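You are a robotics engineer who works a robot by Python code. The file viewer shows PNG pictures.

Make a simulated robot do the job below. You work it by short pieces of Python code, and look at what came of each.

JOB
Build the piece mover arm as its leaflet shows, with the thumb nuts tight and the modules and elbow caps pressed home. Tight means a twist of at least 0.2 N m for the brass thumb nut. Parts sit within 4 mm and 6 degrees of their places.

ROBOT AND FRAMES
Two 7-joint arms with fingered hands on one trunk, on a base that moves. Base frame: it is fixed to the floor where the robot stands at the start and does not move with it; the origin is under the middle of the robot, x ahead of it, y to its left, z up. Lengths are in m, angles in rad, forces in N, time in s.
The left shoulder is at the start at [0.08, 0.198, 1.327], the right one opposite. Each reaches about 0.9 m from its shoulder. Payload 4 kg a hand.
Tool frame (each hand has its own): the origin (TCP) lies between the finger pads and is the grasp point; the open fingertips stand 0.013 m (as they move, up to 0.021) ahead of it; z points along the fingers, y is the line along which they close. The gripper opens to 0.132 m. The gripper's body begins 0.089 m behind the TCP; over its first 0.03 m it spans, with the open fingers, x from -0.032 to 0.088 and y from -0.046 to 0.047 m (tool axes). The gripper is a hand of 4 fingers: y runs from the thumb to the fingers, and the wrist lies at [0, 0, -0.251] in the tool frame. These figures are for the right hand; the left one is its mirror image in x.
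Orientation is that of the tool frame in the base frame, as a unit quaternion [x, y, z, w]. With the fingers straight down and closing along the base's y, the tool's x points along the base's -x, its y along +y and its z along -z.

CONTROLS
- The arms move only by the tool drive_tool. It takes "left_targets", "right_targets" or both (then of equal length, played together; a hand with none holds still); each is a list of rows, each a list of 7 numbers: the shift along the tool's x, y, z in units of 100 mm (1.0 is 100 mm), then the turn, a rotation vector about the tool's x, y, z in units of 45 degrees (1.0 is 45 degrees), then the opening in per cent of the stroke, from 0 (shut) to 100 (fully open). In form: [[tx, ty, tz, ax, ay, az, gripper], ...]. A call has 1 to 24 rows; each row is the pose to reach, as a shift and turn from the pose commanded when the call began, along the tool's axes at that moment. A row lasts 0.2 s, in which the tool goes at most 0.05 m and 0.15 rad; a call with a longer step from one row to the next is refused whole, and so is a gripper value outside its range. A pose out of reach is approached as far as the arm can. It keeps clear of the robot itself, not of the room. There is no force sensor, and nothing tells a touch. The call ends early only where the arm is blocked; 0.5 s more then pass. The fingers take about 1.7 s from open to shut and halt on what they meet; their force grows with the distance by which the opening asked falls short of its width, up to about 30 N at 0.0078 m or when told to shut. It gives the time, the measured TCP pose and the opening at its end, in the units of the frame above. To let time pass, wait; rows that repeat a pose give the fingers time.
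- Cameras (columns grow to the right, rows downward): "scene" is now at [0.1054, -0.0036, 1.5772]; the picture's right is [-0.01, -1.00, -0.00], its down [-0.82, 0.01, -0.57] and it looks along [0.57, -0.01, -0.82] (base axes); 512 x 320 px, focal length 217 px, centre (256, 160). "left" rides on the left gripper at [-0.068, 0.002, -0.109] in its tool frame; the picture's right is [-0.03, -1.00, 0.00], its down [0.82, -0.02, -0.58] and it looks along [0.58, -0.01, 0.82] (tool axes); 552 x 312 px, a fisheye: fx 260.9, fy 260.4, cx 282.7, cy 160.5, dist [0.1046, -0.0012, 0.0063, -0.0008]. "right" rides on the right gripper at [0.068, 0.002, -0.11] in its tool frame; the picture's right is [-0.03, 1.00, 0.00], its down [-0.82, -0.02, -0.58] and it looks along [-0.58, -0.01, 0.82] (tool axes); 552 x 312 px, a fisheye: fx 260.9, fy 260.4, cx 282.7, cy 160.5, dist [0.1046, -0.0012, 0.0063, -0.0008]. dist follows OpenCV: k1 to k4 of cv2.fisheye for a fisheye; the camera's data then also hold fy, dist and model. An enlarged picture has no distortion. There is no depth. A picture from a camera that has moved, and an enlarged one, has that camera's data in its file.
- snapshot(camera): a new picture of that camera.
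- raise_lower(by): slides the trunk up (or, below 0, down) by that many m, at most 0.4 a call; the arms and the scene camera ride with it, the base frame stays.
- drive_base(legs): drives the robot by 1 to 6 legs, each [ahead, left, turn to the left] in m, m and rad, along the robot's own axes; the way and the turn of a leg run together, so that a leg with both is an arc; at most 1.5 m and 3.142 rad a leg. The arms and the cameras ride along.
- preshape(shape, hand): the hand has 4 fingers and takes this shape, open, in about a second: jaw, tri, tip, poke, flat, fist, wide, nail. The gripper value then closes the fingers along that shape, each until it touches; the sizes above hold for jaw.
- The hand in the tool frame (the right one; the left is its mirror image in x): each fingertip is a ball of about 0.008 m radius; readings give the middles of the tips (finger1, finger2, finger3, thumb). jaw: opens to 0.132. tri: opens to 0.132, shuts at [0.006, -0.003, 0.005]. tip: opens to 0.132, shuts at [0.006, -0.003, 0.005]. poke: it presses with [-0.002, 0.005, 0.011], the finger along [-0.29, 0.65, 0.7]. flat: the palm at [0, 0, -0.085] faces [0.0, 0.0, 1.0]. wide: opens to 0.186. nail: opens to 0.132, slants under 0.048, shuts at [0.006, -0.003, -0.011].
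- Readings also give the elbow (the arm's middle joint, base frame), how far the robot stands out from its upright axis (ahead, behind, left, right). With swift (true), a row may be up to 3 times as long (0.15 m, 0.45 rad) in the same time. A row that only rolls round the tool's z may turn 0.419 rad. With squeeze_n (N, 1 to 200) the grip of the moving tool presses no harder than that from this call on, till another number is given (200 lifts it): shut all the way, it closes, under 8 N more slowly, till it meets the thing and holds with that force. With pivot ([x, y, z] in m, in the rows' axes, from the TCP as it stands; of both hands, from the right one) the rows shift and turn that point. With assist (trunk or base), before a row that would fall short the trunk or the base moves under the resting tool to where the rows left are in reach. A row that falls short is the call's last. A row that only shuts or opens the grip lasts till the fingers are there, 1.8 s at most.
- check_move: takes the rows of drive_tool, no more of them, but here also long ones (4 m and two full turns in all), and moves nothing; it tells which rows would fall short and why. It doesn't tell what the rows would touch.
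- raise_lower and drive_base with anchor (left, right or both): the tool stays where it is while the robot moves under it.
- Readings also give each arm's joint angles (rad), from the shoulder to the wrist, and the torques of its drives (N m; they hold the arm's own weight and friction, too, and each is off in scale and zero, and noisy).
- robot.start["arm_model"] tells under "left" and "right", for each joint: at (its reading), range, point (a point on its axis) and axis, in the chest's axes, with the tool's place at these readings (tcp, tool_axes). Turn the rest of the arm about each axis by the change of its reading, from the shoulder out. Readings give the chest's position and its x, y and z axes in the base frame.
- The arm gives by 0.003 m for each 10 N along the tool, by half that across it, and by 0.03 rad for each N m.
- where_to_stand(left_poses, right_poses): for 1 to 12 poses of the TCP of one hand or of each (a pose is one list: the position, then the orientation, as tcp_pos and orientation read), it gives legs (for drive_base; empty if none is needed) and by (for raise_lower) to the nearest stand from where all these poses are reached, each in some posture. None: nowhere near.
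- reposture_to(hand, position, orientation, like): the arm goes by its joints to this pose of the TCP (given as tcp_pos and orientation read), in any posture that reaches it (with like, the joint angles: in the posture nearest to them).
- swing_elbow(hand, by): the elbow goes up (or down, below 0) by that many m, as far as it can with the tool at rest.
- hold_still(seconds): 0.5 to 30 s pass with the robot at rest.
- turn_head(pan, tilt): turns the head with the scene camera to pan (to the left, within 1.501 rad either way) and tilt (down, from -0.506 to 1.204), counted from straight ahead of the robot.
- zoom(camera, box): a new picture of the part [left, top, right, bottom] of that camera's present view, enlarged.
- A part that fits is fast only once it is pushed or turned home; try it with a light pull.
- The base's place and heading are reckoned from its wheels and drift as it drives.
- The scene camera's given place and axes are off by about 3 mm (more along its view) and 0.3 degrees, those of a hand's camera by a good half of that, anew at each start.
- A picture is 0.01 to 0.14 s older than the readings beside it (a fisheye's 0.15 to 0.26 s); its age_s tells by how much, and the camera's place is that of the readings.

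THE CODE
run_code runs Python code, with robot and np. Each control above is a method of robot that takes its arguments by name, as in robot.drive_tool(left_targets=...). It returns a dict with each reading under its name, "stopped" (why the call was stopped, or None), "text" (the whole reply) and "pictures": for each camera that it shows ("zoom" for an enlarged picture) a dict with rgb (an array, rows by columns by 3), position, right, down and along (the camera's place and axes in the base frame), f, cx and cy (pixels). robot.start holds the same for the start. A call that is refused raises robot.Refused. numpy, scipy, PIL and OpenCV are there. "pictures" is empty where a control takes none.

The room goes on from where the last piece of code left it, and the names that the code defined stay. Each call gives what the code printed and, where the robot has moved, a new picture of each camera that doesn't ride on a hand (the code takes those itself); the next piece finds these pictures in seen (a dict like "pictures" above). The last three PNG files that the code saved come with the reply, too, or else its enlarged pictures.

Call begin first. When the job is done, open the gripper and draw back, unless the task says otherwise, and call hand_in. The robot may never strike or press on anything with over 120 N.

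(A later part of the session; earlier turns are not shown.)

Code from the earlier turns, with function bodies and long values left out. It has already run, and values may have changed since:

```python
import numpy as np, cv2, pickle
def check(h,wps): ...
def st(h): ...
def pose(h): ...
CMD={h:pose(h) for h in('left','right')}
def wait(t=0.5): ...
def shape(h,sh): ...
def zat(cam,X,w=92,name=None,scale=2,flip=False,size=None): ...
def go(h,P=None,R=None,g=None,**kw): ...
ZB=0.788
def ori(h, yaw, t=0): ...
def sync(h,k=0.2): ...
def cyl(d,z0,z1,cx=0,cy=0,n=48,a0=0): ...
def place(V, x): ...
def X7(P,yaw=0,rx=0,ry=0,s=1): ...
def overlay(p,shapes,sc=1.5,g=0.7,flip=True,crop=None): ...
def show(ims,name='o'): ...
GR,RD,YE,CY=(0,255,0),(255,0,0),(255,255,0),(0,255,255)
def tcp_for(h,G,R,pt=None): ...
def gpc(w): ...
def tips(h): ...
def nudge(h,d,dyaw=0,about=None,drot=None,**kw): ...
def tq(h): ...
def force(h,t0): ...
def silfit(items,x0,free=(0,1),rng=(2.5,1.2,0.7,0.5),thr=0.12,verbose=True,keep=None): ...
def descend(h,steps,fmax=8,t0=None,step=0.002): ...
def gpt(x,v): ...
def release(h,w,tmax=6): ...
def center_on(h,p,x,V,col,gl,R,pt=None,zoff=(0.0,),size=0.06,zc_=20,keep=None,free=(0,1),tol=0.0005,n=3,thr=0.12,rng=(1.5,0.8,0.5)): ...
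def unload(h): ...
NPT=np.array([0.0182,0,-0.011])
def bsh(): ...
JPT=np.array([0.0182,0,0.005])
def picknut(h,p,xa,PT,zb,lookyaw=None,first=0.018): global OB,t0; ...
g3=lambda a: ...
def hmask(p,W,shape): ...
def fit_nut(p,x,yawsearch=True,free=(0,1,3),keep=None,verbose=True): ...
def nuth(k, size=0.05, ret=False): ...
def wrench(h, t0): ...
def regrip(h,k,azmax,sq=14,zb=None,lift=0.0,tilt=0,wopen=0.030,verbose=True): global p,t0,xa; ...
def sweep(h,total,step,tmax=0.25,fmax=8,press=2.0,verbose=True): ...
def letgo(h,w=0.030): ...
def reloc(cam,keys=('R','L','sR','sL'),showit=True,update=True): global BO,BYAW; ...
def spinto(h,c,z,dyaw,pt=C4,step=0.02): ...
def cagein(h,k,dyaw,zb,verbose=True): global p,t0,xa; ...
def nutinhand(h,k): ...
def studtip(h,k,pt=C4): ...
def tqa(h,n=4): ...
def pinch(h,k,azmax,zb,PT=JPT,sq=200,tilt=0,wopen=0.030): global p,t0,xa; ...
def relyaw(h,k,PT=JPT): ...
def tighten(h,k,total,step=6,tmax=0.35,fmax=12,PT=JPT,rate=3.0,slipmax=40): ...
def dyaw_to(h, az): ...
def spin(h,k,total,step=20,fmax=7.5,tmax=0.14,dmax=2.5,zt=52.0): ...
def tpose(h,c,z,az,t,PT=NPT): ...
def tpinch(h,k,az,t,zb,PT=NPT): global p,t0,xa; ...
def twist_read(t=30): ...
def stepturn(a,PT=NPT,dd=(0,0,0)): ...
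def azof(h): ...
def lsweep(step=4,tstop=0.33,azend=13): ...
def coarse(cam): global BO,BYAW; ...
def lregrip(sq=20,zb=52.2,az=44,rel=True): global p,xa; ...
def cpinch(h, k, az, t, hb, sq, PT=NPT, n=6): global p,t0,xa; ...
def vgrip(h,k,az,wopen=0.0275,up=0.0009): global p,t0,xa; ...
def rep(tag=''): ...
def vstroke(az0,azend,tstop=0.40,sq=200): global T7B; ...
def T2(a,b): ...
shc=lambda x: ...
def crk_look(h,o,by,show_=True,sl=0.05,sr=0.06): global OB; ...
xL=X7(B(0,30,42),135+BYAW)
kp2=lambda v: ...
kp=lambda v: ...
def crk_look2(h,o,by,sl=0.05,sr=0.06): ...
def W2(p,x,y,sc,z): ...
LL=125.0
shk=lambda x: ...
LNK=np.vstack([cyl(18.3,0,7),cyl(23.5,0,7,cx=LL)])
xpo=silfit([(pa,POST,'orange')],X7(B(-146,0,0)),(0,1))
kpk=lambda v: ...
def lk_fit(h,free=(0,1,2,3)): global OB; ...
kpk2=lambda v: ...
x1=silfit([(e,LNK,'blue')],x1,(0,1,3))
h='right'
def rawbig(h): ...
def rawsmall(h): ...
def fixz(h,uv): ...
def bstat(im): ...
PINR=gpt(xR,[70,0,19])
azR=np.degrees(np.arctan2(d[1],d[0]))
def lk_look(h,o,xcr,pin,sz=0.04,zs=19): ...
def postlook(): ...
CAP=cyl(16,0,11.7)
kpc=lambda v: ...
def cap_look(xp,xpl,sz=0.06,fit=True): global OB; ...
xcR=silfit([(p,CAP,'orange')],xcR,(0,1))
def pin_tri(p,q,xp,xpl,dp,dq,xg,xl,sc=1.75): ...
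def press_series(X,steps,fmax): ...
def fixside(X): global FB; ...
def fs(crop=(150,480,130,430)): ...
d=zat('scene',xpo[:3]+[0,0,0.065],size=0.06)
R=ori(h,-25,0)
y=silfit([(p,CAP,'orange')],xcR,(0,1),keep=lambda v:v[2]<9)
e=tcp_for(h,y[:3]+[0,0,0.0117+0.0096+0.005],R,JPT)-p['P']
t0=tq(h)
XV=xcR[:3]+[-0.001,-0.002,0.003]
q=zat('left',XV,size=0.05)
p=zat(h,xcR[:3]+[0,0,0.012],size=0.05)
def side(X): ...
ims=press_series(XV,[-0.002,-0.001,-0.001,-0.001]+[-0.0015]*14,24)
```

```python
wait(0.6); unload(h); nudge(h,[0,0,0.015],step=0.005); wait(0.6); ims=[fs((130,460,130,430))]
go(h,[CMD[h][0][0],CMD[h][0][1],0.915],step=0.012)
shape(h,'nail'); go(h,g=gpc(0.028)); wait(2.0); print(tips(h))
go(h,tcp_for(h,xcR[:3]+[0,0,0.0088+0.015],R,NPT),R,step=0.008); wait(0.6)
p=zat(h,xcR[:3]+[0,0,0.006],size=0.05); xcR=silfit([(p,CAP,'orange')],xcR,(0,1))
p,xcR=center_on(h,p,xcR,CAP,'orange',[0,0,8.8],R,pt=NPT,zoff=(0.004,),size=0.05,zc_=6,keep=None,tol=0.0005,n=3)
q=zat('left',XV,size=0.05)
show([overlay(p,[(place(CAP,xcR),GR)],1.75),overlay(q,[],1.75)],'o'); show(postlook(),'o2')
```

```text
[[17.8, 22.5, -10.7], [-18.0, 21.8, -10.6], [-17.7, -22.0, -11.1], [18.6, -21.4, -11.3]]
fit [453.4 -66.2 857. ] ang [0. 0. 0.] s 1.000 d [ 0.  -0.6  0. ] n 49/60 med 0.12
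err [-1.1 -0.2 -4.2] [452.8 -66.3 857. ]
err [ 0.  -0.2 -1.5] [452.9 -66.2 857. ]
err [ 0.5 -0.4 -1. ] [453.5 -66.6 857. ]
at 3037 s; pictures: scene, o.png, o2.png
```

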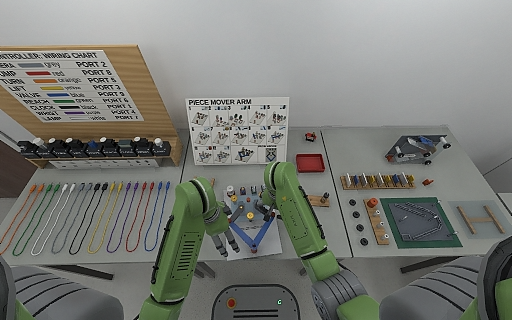

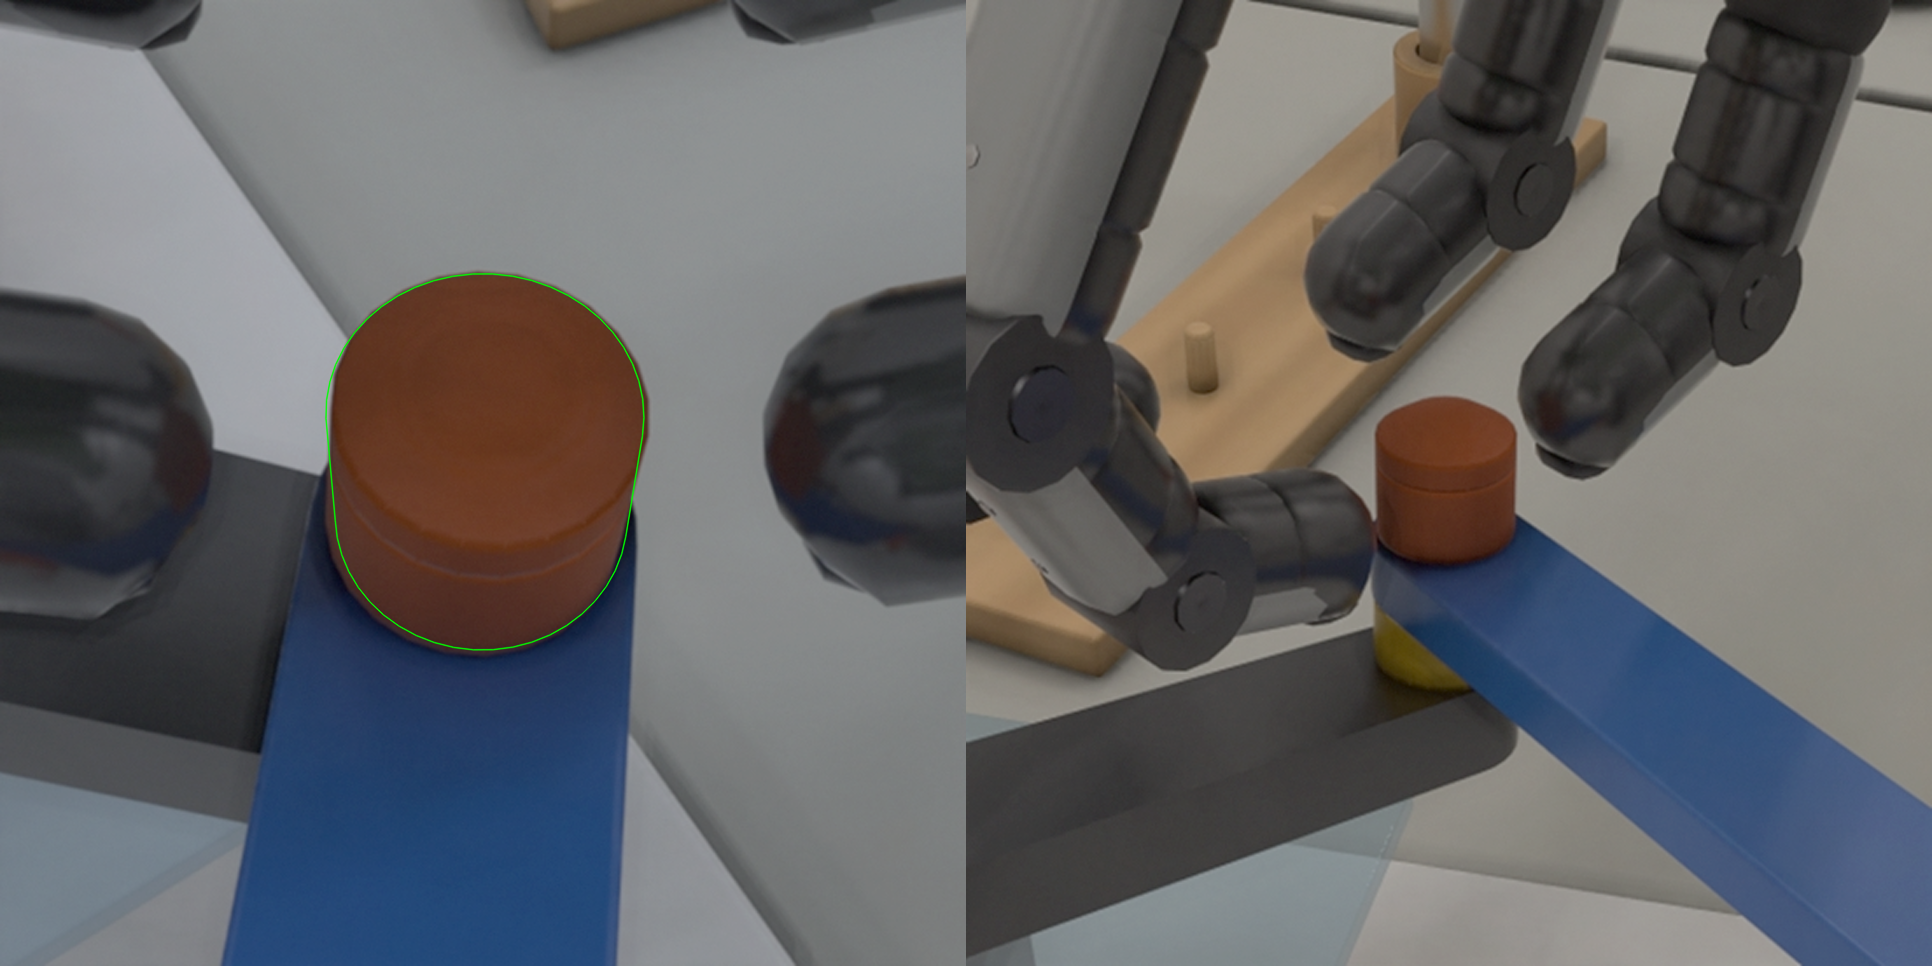

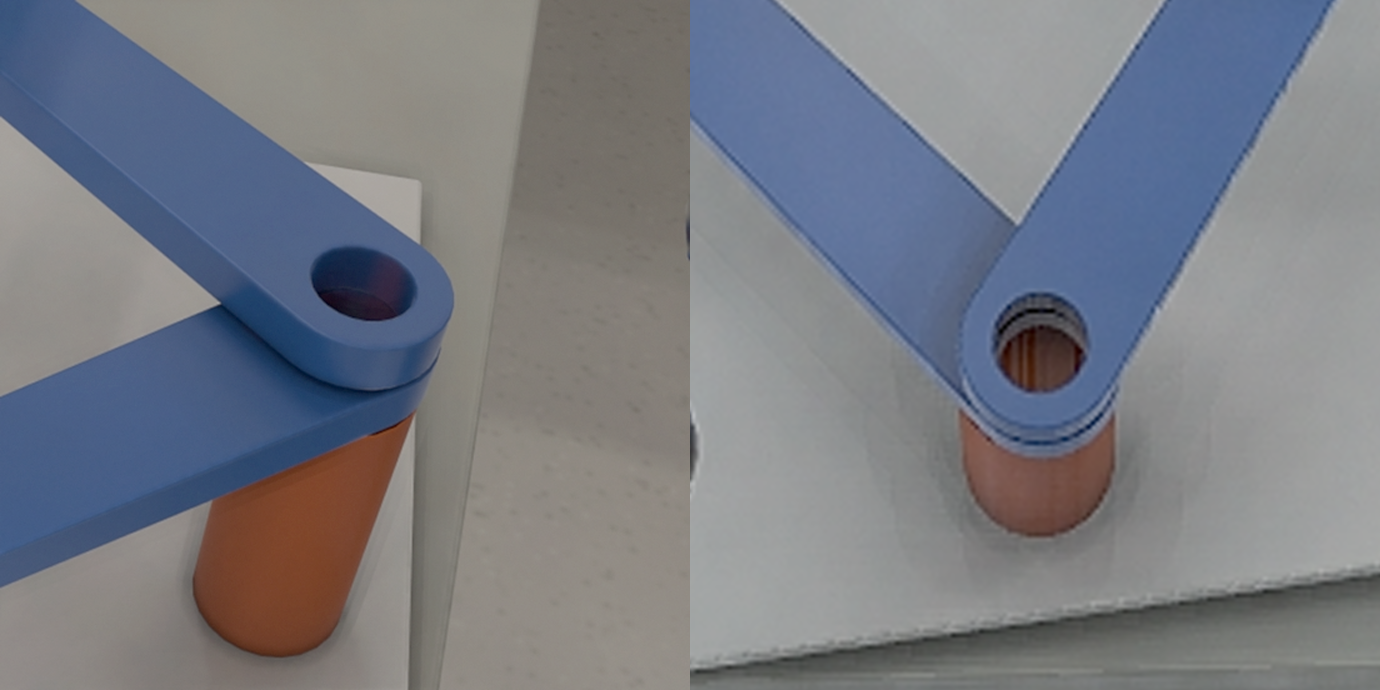

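```python
for i in range(2):
    q=zat('left',XV,size=0.05); p=zat(h,xcR[:3]+[0,0,0.006],size=0.05)
    y1=silfit([(p,CAP,'orange')],xcR,(0,1,4,5)); y2=silfit([(q,CAP,'orange')],X7(xcR[:3]+[-0.001,-0.002,0]),(0,1,4,5),rng=(3,1.5,0.8,0.5))
ex=lambda x:[(place(CAP,x),GR),(place(cyl(16,11.7,11.7),x),YE)]
show([overlay(p,ex(y1),1.75),overlay(q,ex(y2),1.75)],'o')
```

```text
fit [453.5 -66.1 857. ] ang [0.  3.9 0.3] s 1.000 d [0.  0.4 0. ] n 62/62 med 0.01
fit [452.3 -65.6 857. ] ang [ 0.  2. -1.] s 1.000 d [-0.3  3.   0. ] n 67/74 med 0.09
fit [453.5 -66.1 857. ] ang [0.  4.  0.3] s 1.000 d [0.  0.4 0. ] n 62/62 med 0.01
fit [452.3 -65.6 857. ] ang [ 0.   2.  -0.9] s 1.000 d [-0.3  3.   0. ] n 66/74 med 0.08
at 3037 s; pictures: o.png
```

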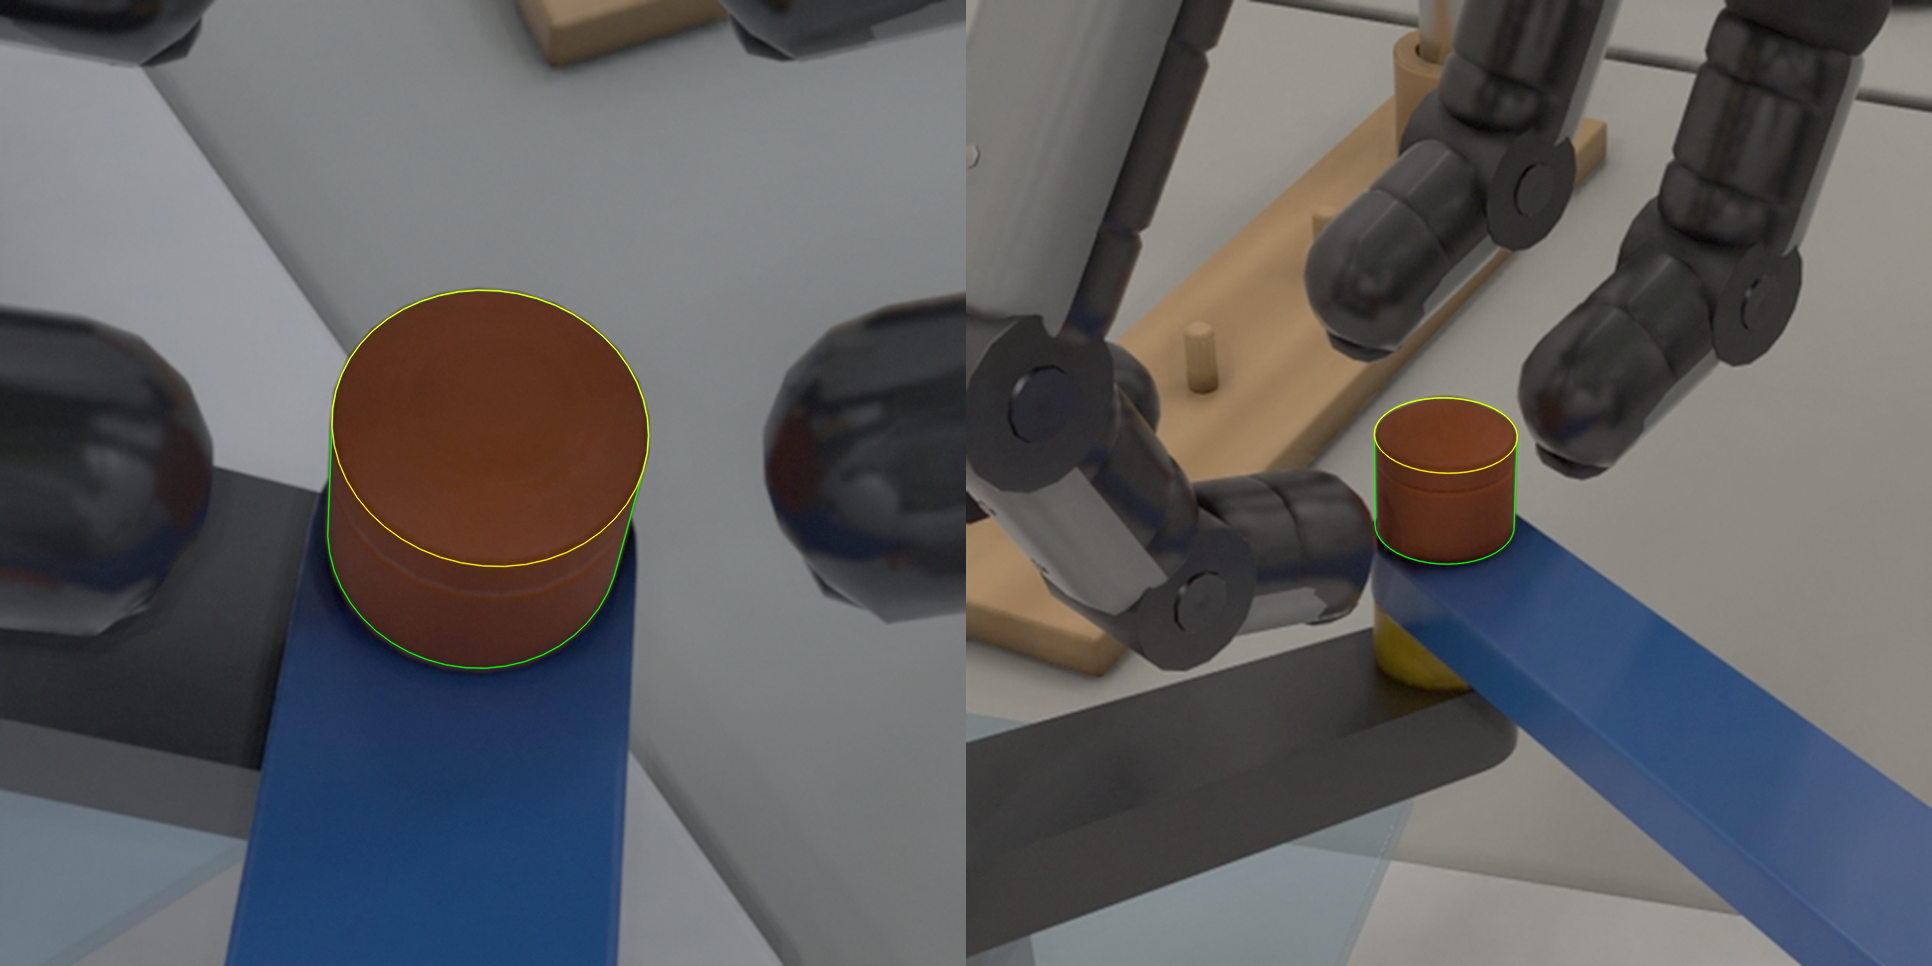

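```python
fixside(XV); cr=(150,480,130,430); ims=[fs(cr)]
go(h,g=0,squeeze_n=8); wait(1.5); t0=tq(h); print(tips(h)); ims.append(fs(cr))
for i in range(2):
    nudge(h,[0,0,0.0025],step=0.002); wait(0.6); print('z %.1f'%((pose(h)[0][2]-ZB)*1000),force(h,t0).round(1),tips(h)); ims.append(fs(cr))
show(cv2.resize(np.hstack(ims),None,fx=1.6,fy=1.6,interpolation=cv2.INTER_CUBIC),'o')
```

```text
[[17.6, 13.4, -10.1], [-18.8, 5.9, -12.2], [-17.7, -6.7, -12.1], [17.7, -13.5, -10.4]]
z 68.9 [0.3 0.3 1.6] [[17.6, 13.4, -10.1], [-18.8, 5.9, -12.2], [-17.7, -6.7, -12.1], [18.5, -12.5, -10.8]]
z 71.3 [0.4 0.9 1.2] [[17.6, 13.4, -10.1], [-18.8, 5.9, -12.2], [-17.7, -6.7, -12.1], [18.5, -12.5, -10.8]]
at 3042 s; pictures: scene, o.png
```

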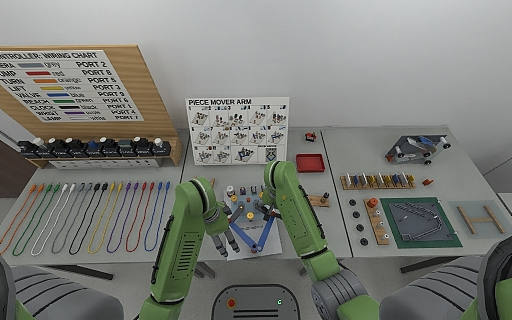

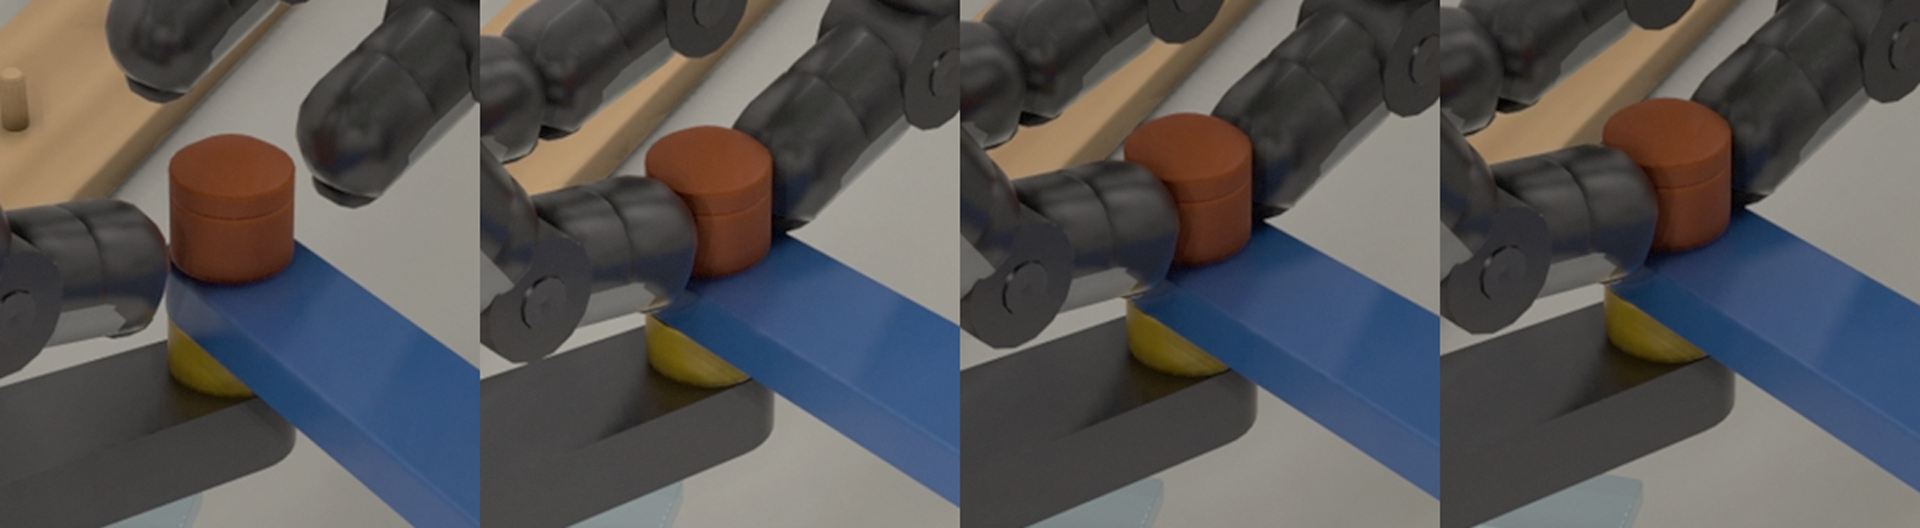

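```python
q=zat('left',gpt(X7(PINR,azR),[60,0,5]),size=0.17)
d=robot.zoom(camera='scene',box=[212,196,298,250])
show(np.vstack([cv2.resize(overlay(q,[],2),(1024,1024))[150:900],cv2.resize(np.asarray(d['pictures']['zoom']['rgb']),(1024,640))]),'o'); show(postlook(),'o2')
```

```text
at 3042 s; pictures: o.png, o2.png
```

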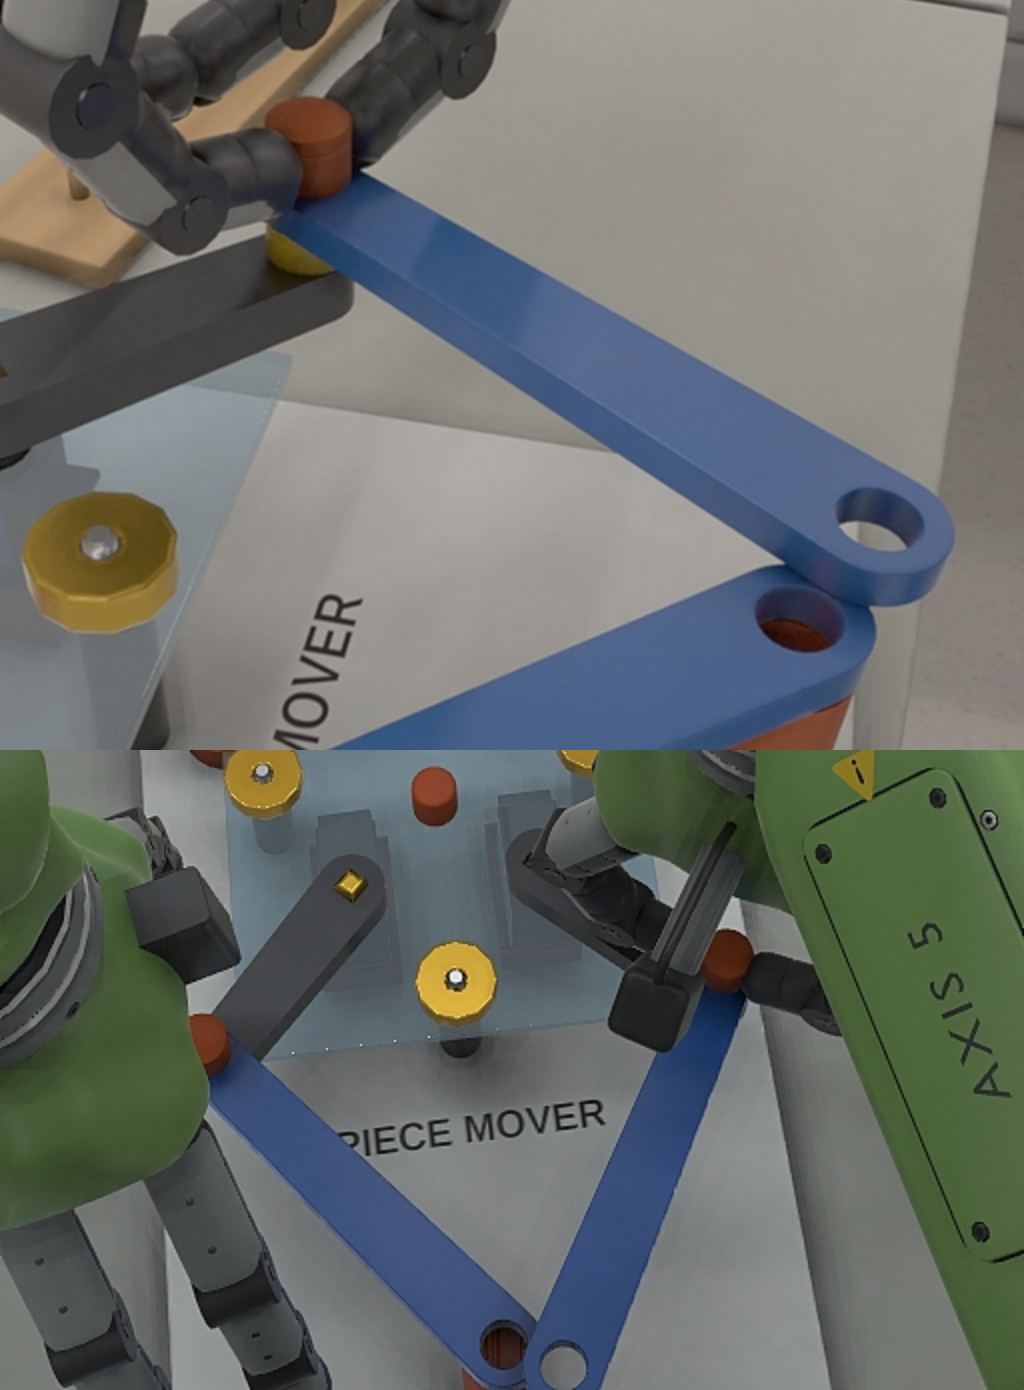

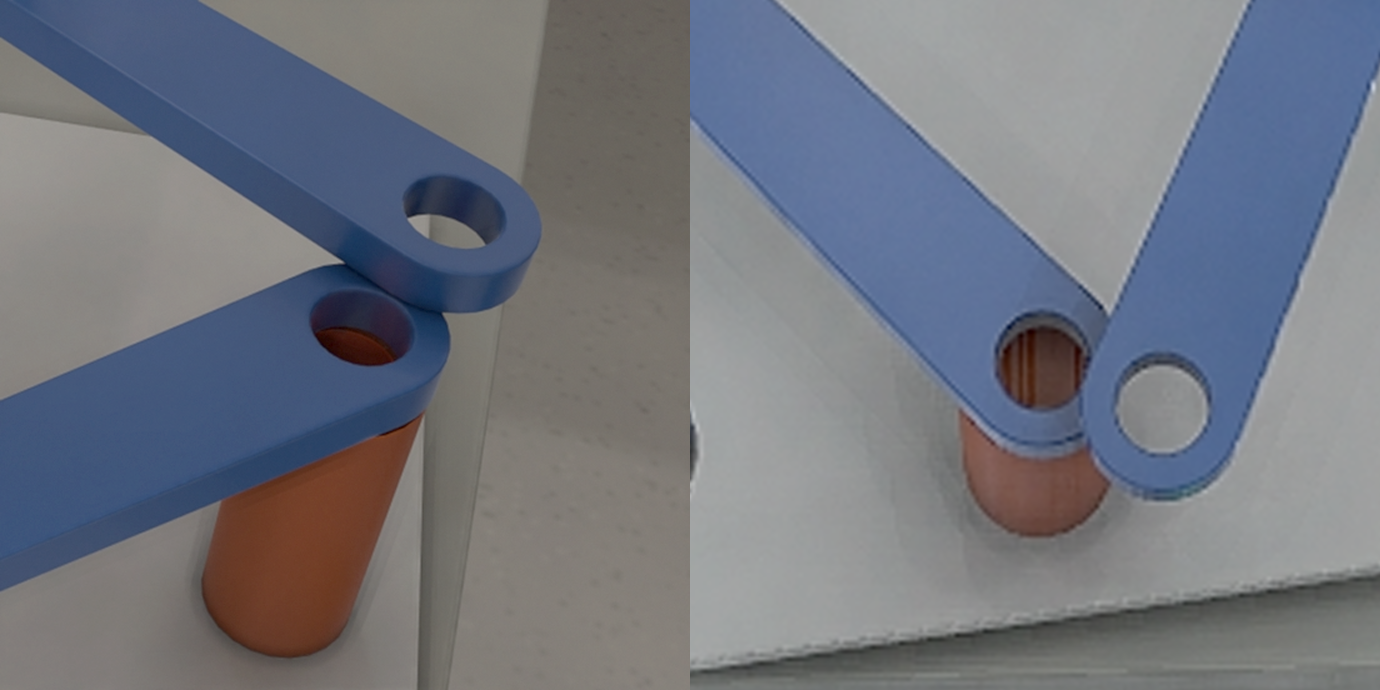

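```python
ql=zat('left',gpt(X7(PINR,azR+8),[65,0,5]),size=0.16); qr=zat(h,xcR[:3]+[-0.02,0.01,0],size=0.10)
c=zat('left',xpo[:3]+[0,-0.008,0.06],size=0.06); d=zat('scene',xpo[:3]+[0,0,0.065],size=0.08)
x2=X7([0.4535,-0.0665,PINR[2]+0.004],azR+8.5)
x1s=silfit([(d,LNK,'blue')],x1,(0,1),keep=lambda v:v[0]>60 and v[1]<0 or 60<v[0]<105); 
y=silfit([(d,LNK,'blue')],x2,(0,1),keep=lambda v:v[0]>60,rng=(4,2.5,1.2,0.7,0.5))
x1l=silfit([(c,LNK,'blue')],x1,(0,1),keep=lambda v:v[0]>80,rng=(4,2.5,1.2,0.7,0.5)); 
yl=silfit([(c,LNK,'blue')],x2,(0,1),keep=lambda v:v[0]>80,rng=(4,2.5,1.2,0.7,0.5))
print('scene',(gpt(y,[LL,0,0])-gpt(x1s,[LL,0,7]))*1000,'left',(gpt(yl,[LL,0,0])-gpt(x1l,[LL,0,7]))*1000)
show([overlay(c,shk(yl)+shk(x1l),1.5),overlay(qr,[],1.5)],'o'); show(overlay(d,shk(y)+shk(x1s),3,flip=False),'o2')
```

```text
fit [436.2  94.7 842. ] ang [-134.1    0.     0. ] s 1.000 d [-0.2  0.   0. ] n 92/168 med 0.06
fit [453.2 -65.2 853.5] ang [154.8   0.    0. ] s 1.000 d [-0.3  1.3  0. ] n 131/220 med 0.13
fit [433.9  91.8 842. ] ang [-134.1    0.     0. ] s 1.000 d [-2.4 -2.9  0. ] n 119/155 med 0.13
fit [452.8 -65.3 853.5] ang [154.8   0.    0. ] s 1.000 d [-0.7  1.2  0. ] n 96/158 med 0.15
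scene [ -8.9885 -16.8026   4.5   ] left [ -7.1272 -14.0634   4.5   ]
at 3042 s; pictures: o.png, o2.png
```

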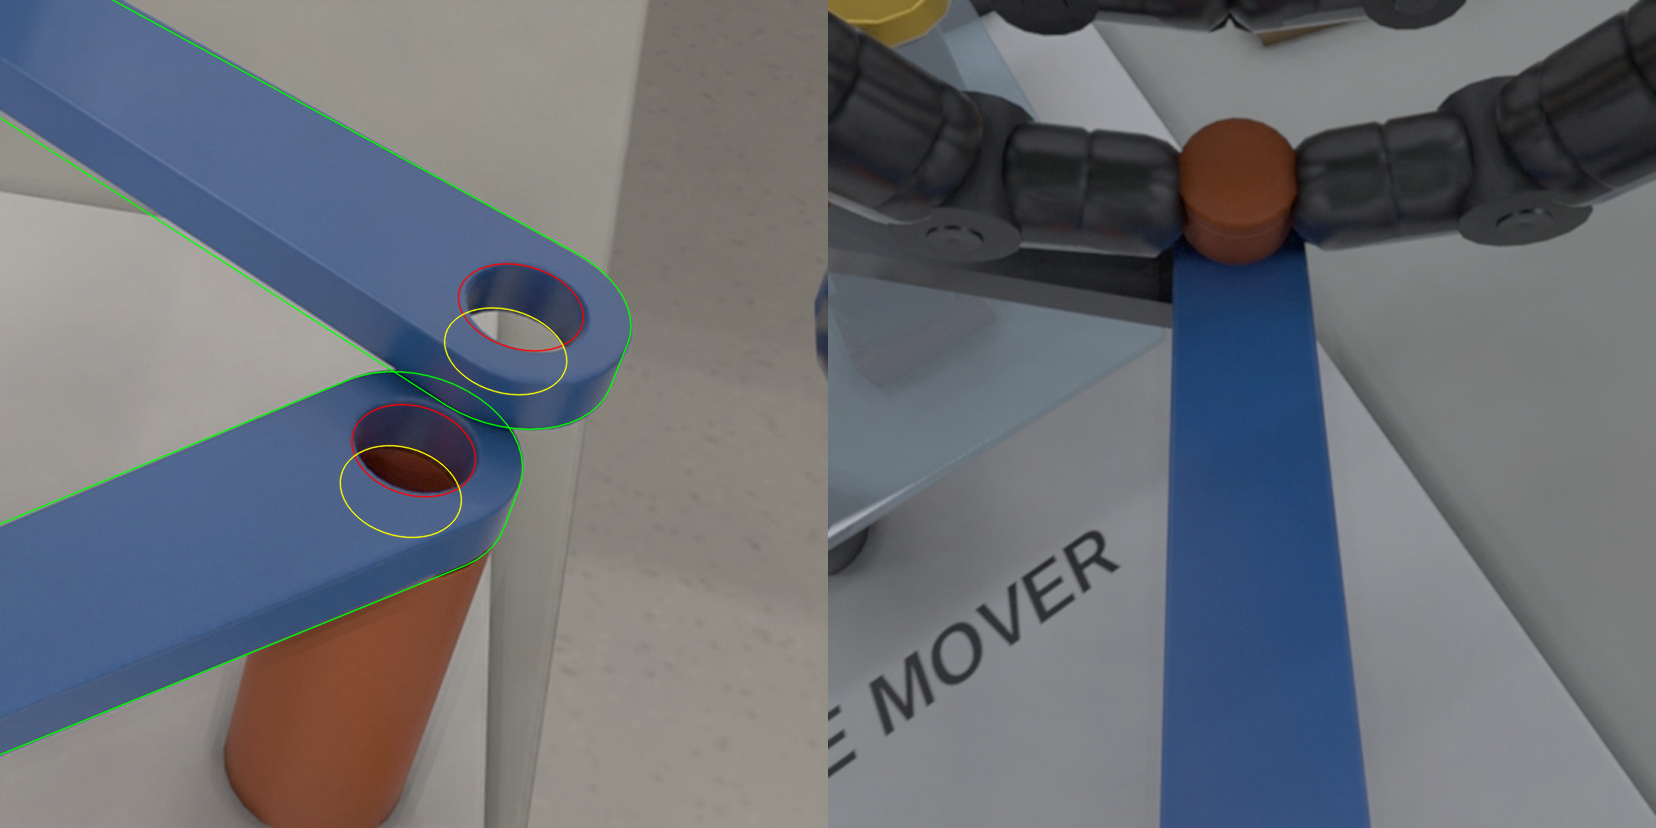

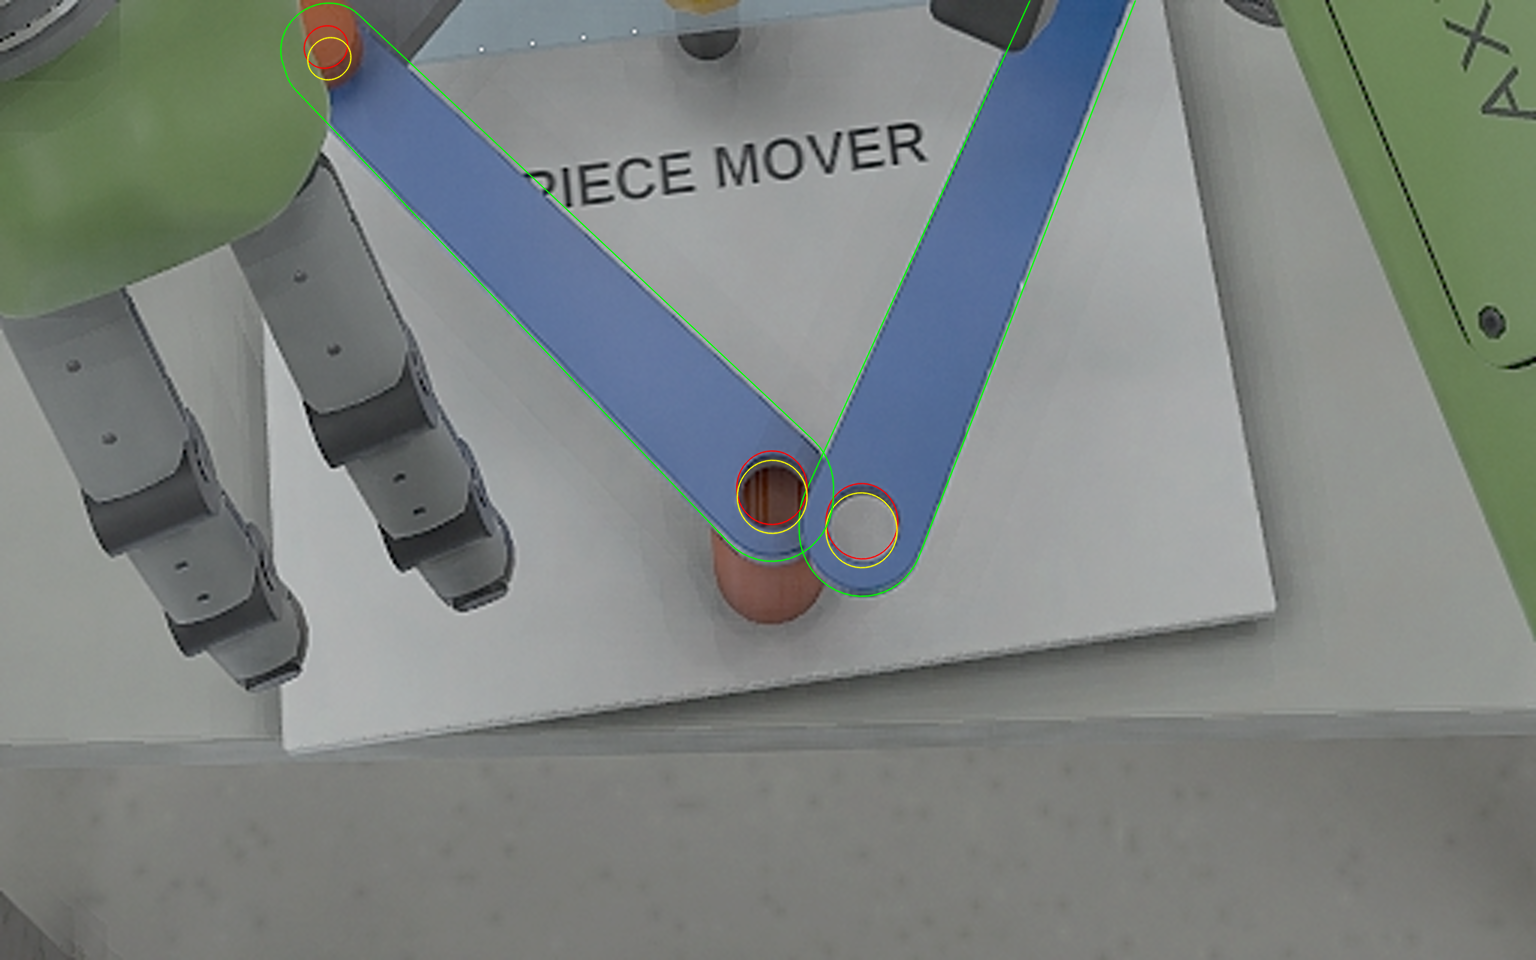

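```python
Pc,Rc=pose(h); AX=Pc+Rc.apply(NPT)
nudge(h,[0,0,0],dyaw=-4,about=AX,astep=0.02,step=0.002); wait(0.6); print(force(h,t0).round(1),tips(h))
show(postlook(),'o2')
```

```text
[ 0.2 -0.   1.9] [[17.6, 13.4, -10.1], [-18.8, 5.9, -12.2], [-17.7, -6.7, -12.1], [18.5, -12.5, -10.8]]
at 3044 s; pictures: scene, o2.png
```

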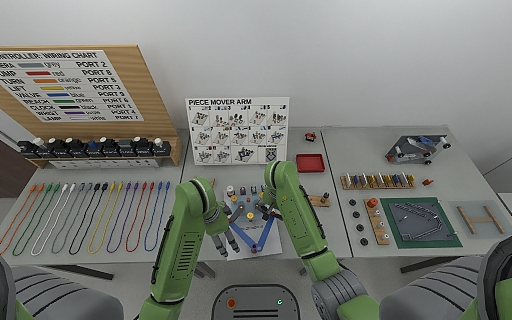

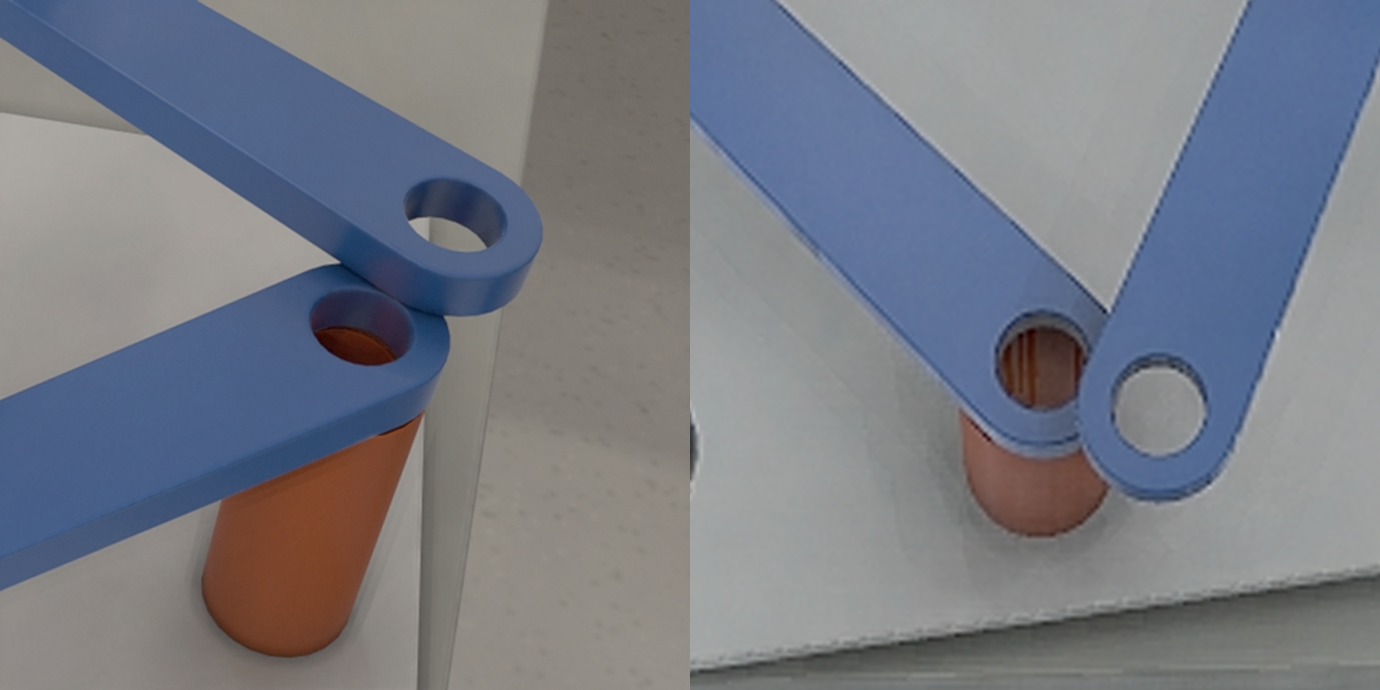

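```python
nudge(h,[0,0,0],dyaw=4,about=AX,astep=0.02,step=0.002); wait()
descend(h,[-0.002,-0.0015,-0.0015],fmax=1.0,t0=t0)
release(h,0.027)
nudge(h,[0,0,0.012],step=0.004); nudge(h,[0,0,0.02],step=0.01); wait(0.6)
show(postlook(),'o2')
q=zat('left',XV,size=0.05); p=zat(h,xcR[:3]+[0,0,0.006],size=0.05)
y1=silfit([(p,CAP,'orange')],xcR,(0,1,4,5)); y2=silfit([(q,CAP,'orange')],X7(xcR[:3]+[-0.001,-0.002,0]),(0,1,4,5),rng=(3,1.5,0.8,0.5))
show([overlay(p,ex(y1),1.75),overlay(q,[],1.75)],'o')
```

```text
z 71.1 lag [-0.3 -1.4  0.9] F [0.4 0.7 1.5]
z 68.7 lag [ 1.1 -1.1 -0. ] F [0.4 0.6 1.3]
z 66.7 lag [ 0.9  0.3 -0.5] F [0.5 1.  1.2]
released after 0 [[17.4, 21.3, -11.3], [-18.2, 21.7, -11.4], [-17.6, -21.0, -10.6], [17.9, -21.1, -11.1]]
fit [454.  -67.1 857. ] ang [ 0.  1. -1.] s 1.000 d [ 0.5 -0.5  0. ] n 59/59 med 0.02
fit [452.9 -67.1 857. ] ang [ 0.  -0.1 -0.8] s 1.000 d [0.4 1.5 0. ] n 71/74 med 0.07
at 3053 s; pictures: scene, o2.png, o.png
```

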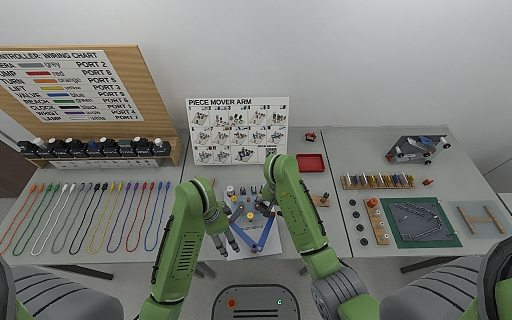

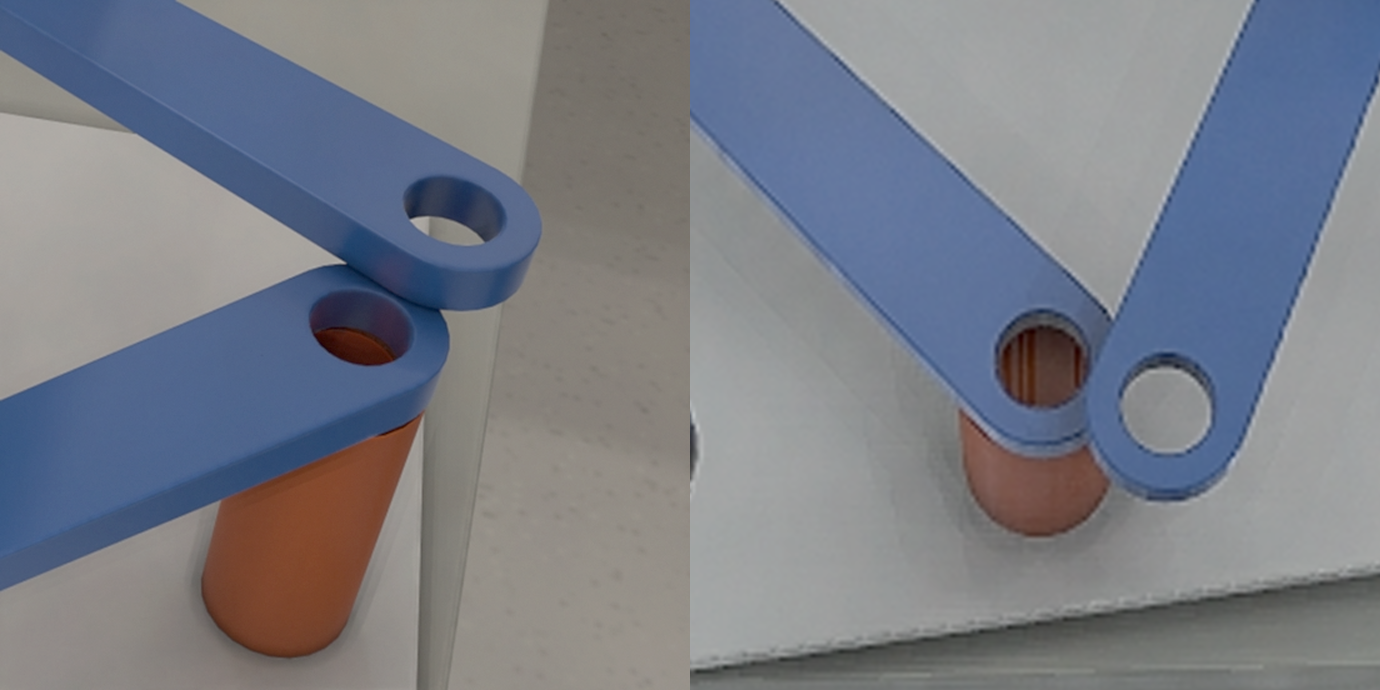

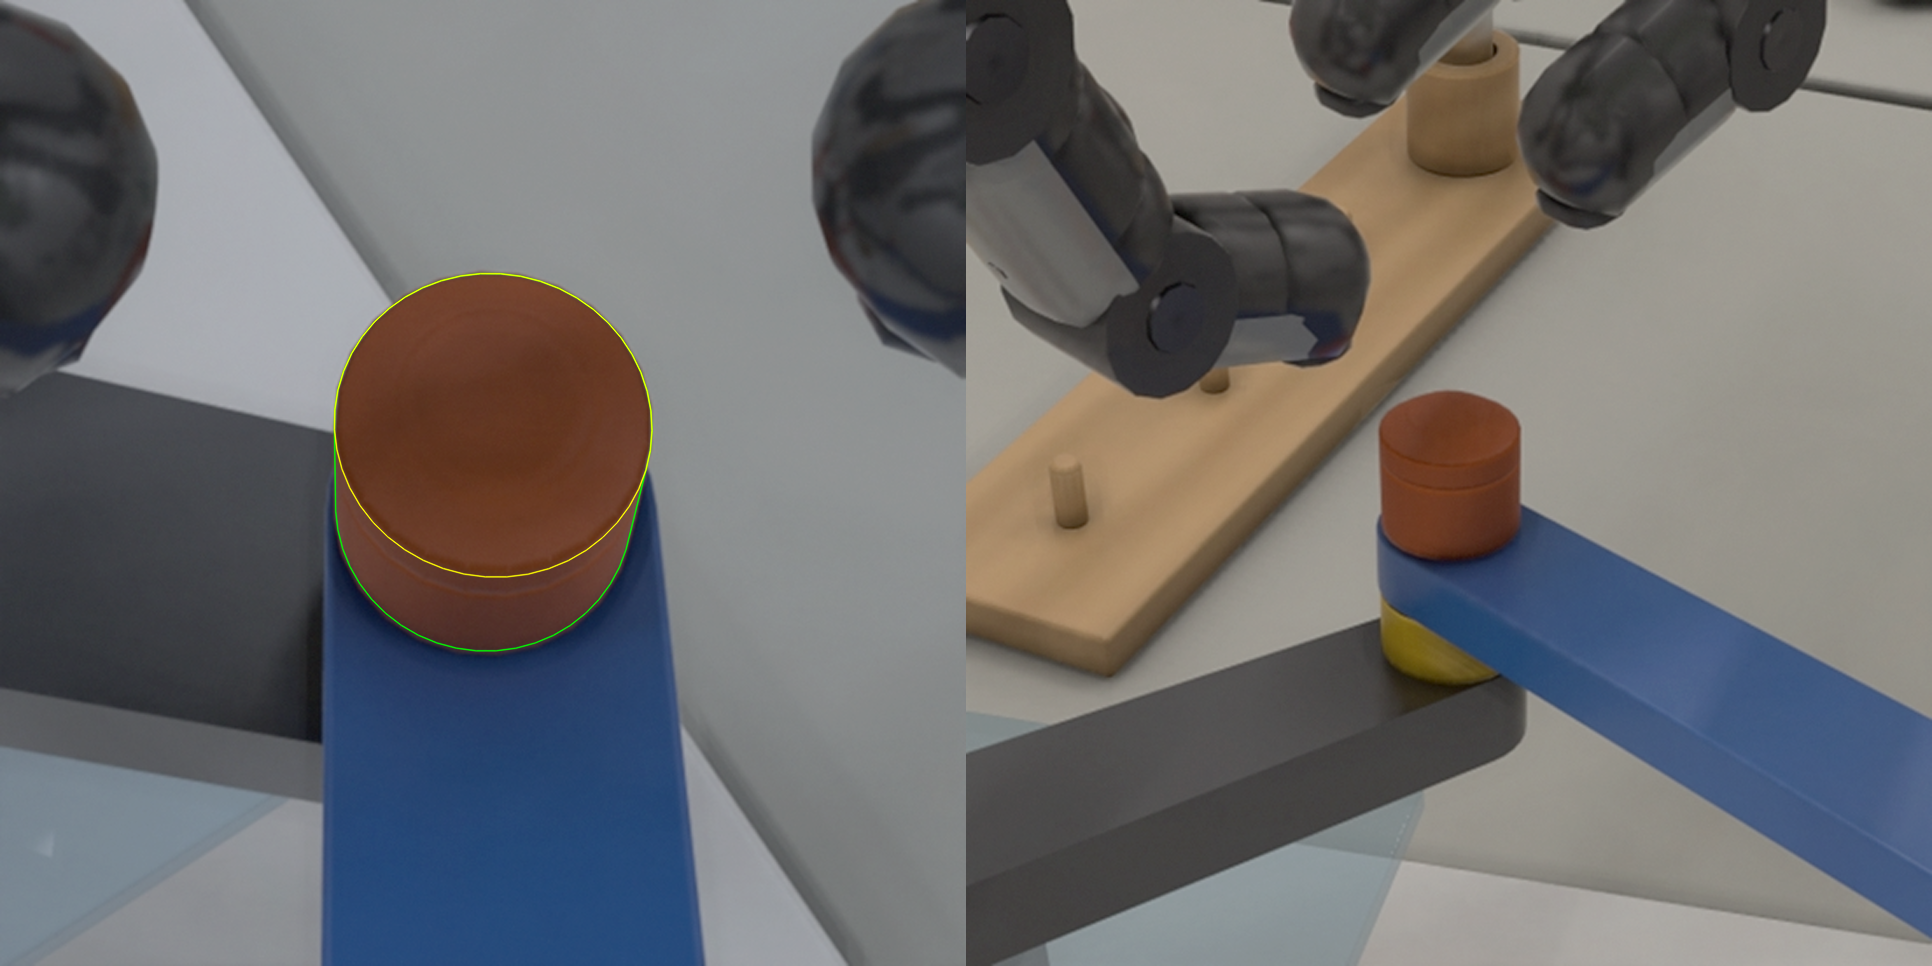

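```python
xcR=y1.copy(); xcR[4:6]=0
R=ori(h,52,0)
Pz=tcp_for(h,xcR[:3]+[0,0,0.0092+0.03],R,NPT)
print(check(h,[(Pz,R),(Pz-[0,0,0.03],R)])[:100])
go(h,Pz,R,step=0.01,astep=0.12); wait(); sync(h,0.4)
go(h,Pz-[0,0,0.015],R,step=0.008); wait(0.6)
p=zat(h,xcR[:3]+[0,0,0.006],size=0.05); xcR=silfit([(p,CAP,'orange')],xcR,(0,1))
p,xcR=center_on(h,p,xcR,CAP,'orange',[0,0,9.6],R,pt=NPT,zoff=(0.004,),size=0.05,zc_=6,keep=None,tol=0.0005,n=3)
q=zat('left',XV,size=0.05); t0=tq(h)
show([overlay(p,[(place(CAP,xcR),GR)],1.75),overlay(q,[],1.75)],'o'); st(h)
```

```text
every row is in reach
right fingertips at the last pose, as now bent (base frame): [[0.626, -0.048, 
fit [454.5 -66.3 857. ] ang [0. 0. 0.] s 1.000 d [0.5 0.8 0. ] n 60/60 med 0.03
err [ 0.4 -1.  -3.9] [454.8 -66.  857. ]
err [-0.5 -0.3 -0.5] [454.2 -66.3 857. ]
err [-0.5 -0.3 -0.4] [454.1 -66.4 857. ]
right t=3060.5 [ 0.465  -0.0507  0.8562] z [-0.0012 -0.0026 -1.    ] yaw 52.0 w 0.0271 q [-0.417 -0.389  0.892  1.257  2.367  2.196  0.304]
at 3061 s; pictures: scene, o.png
```

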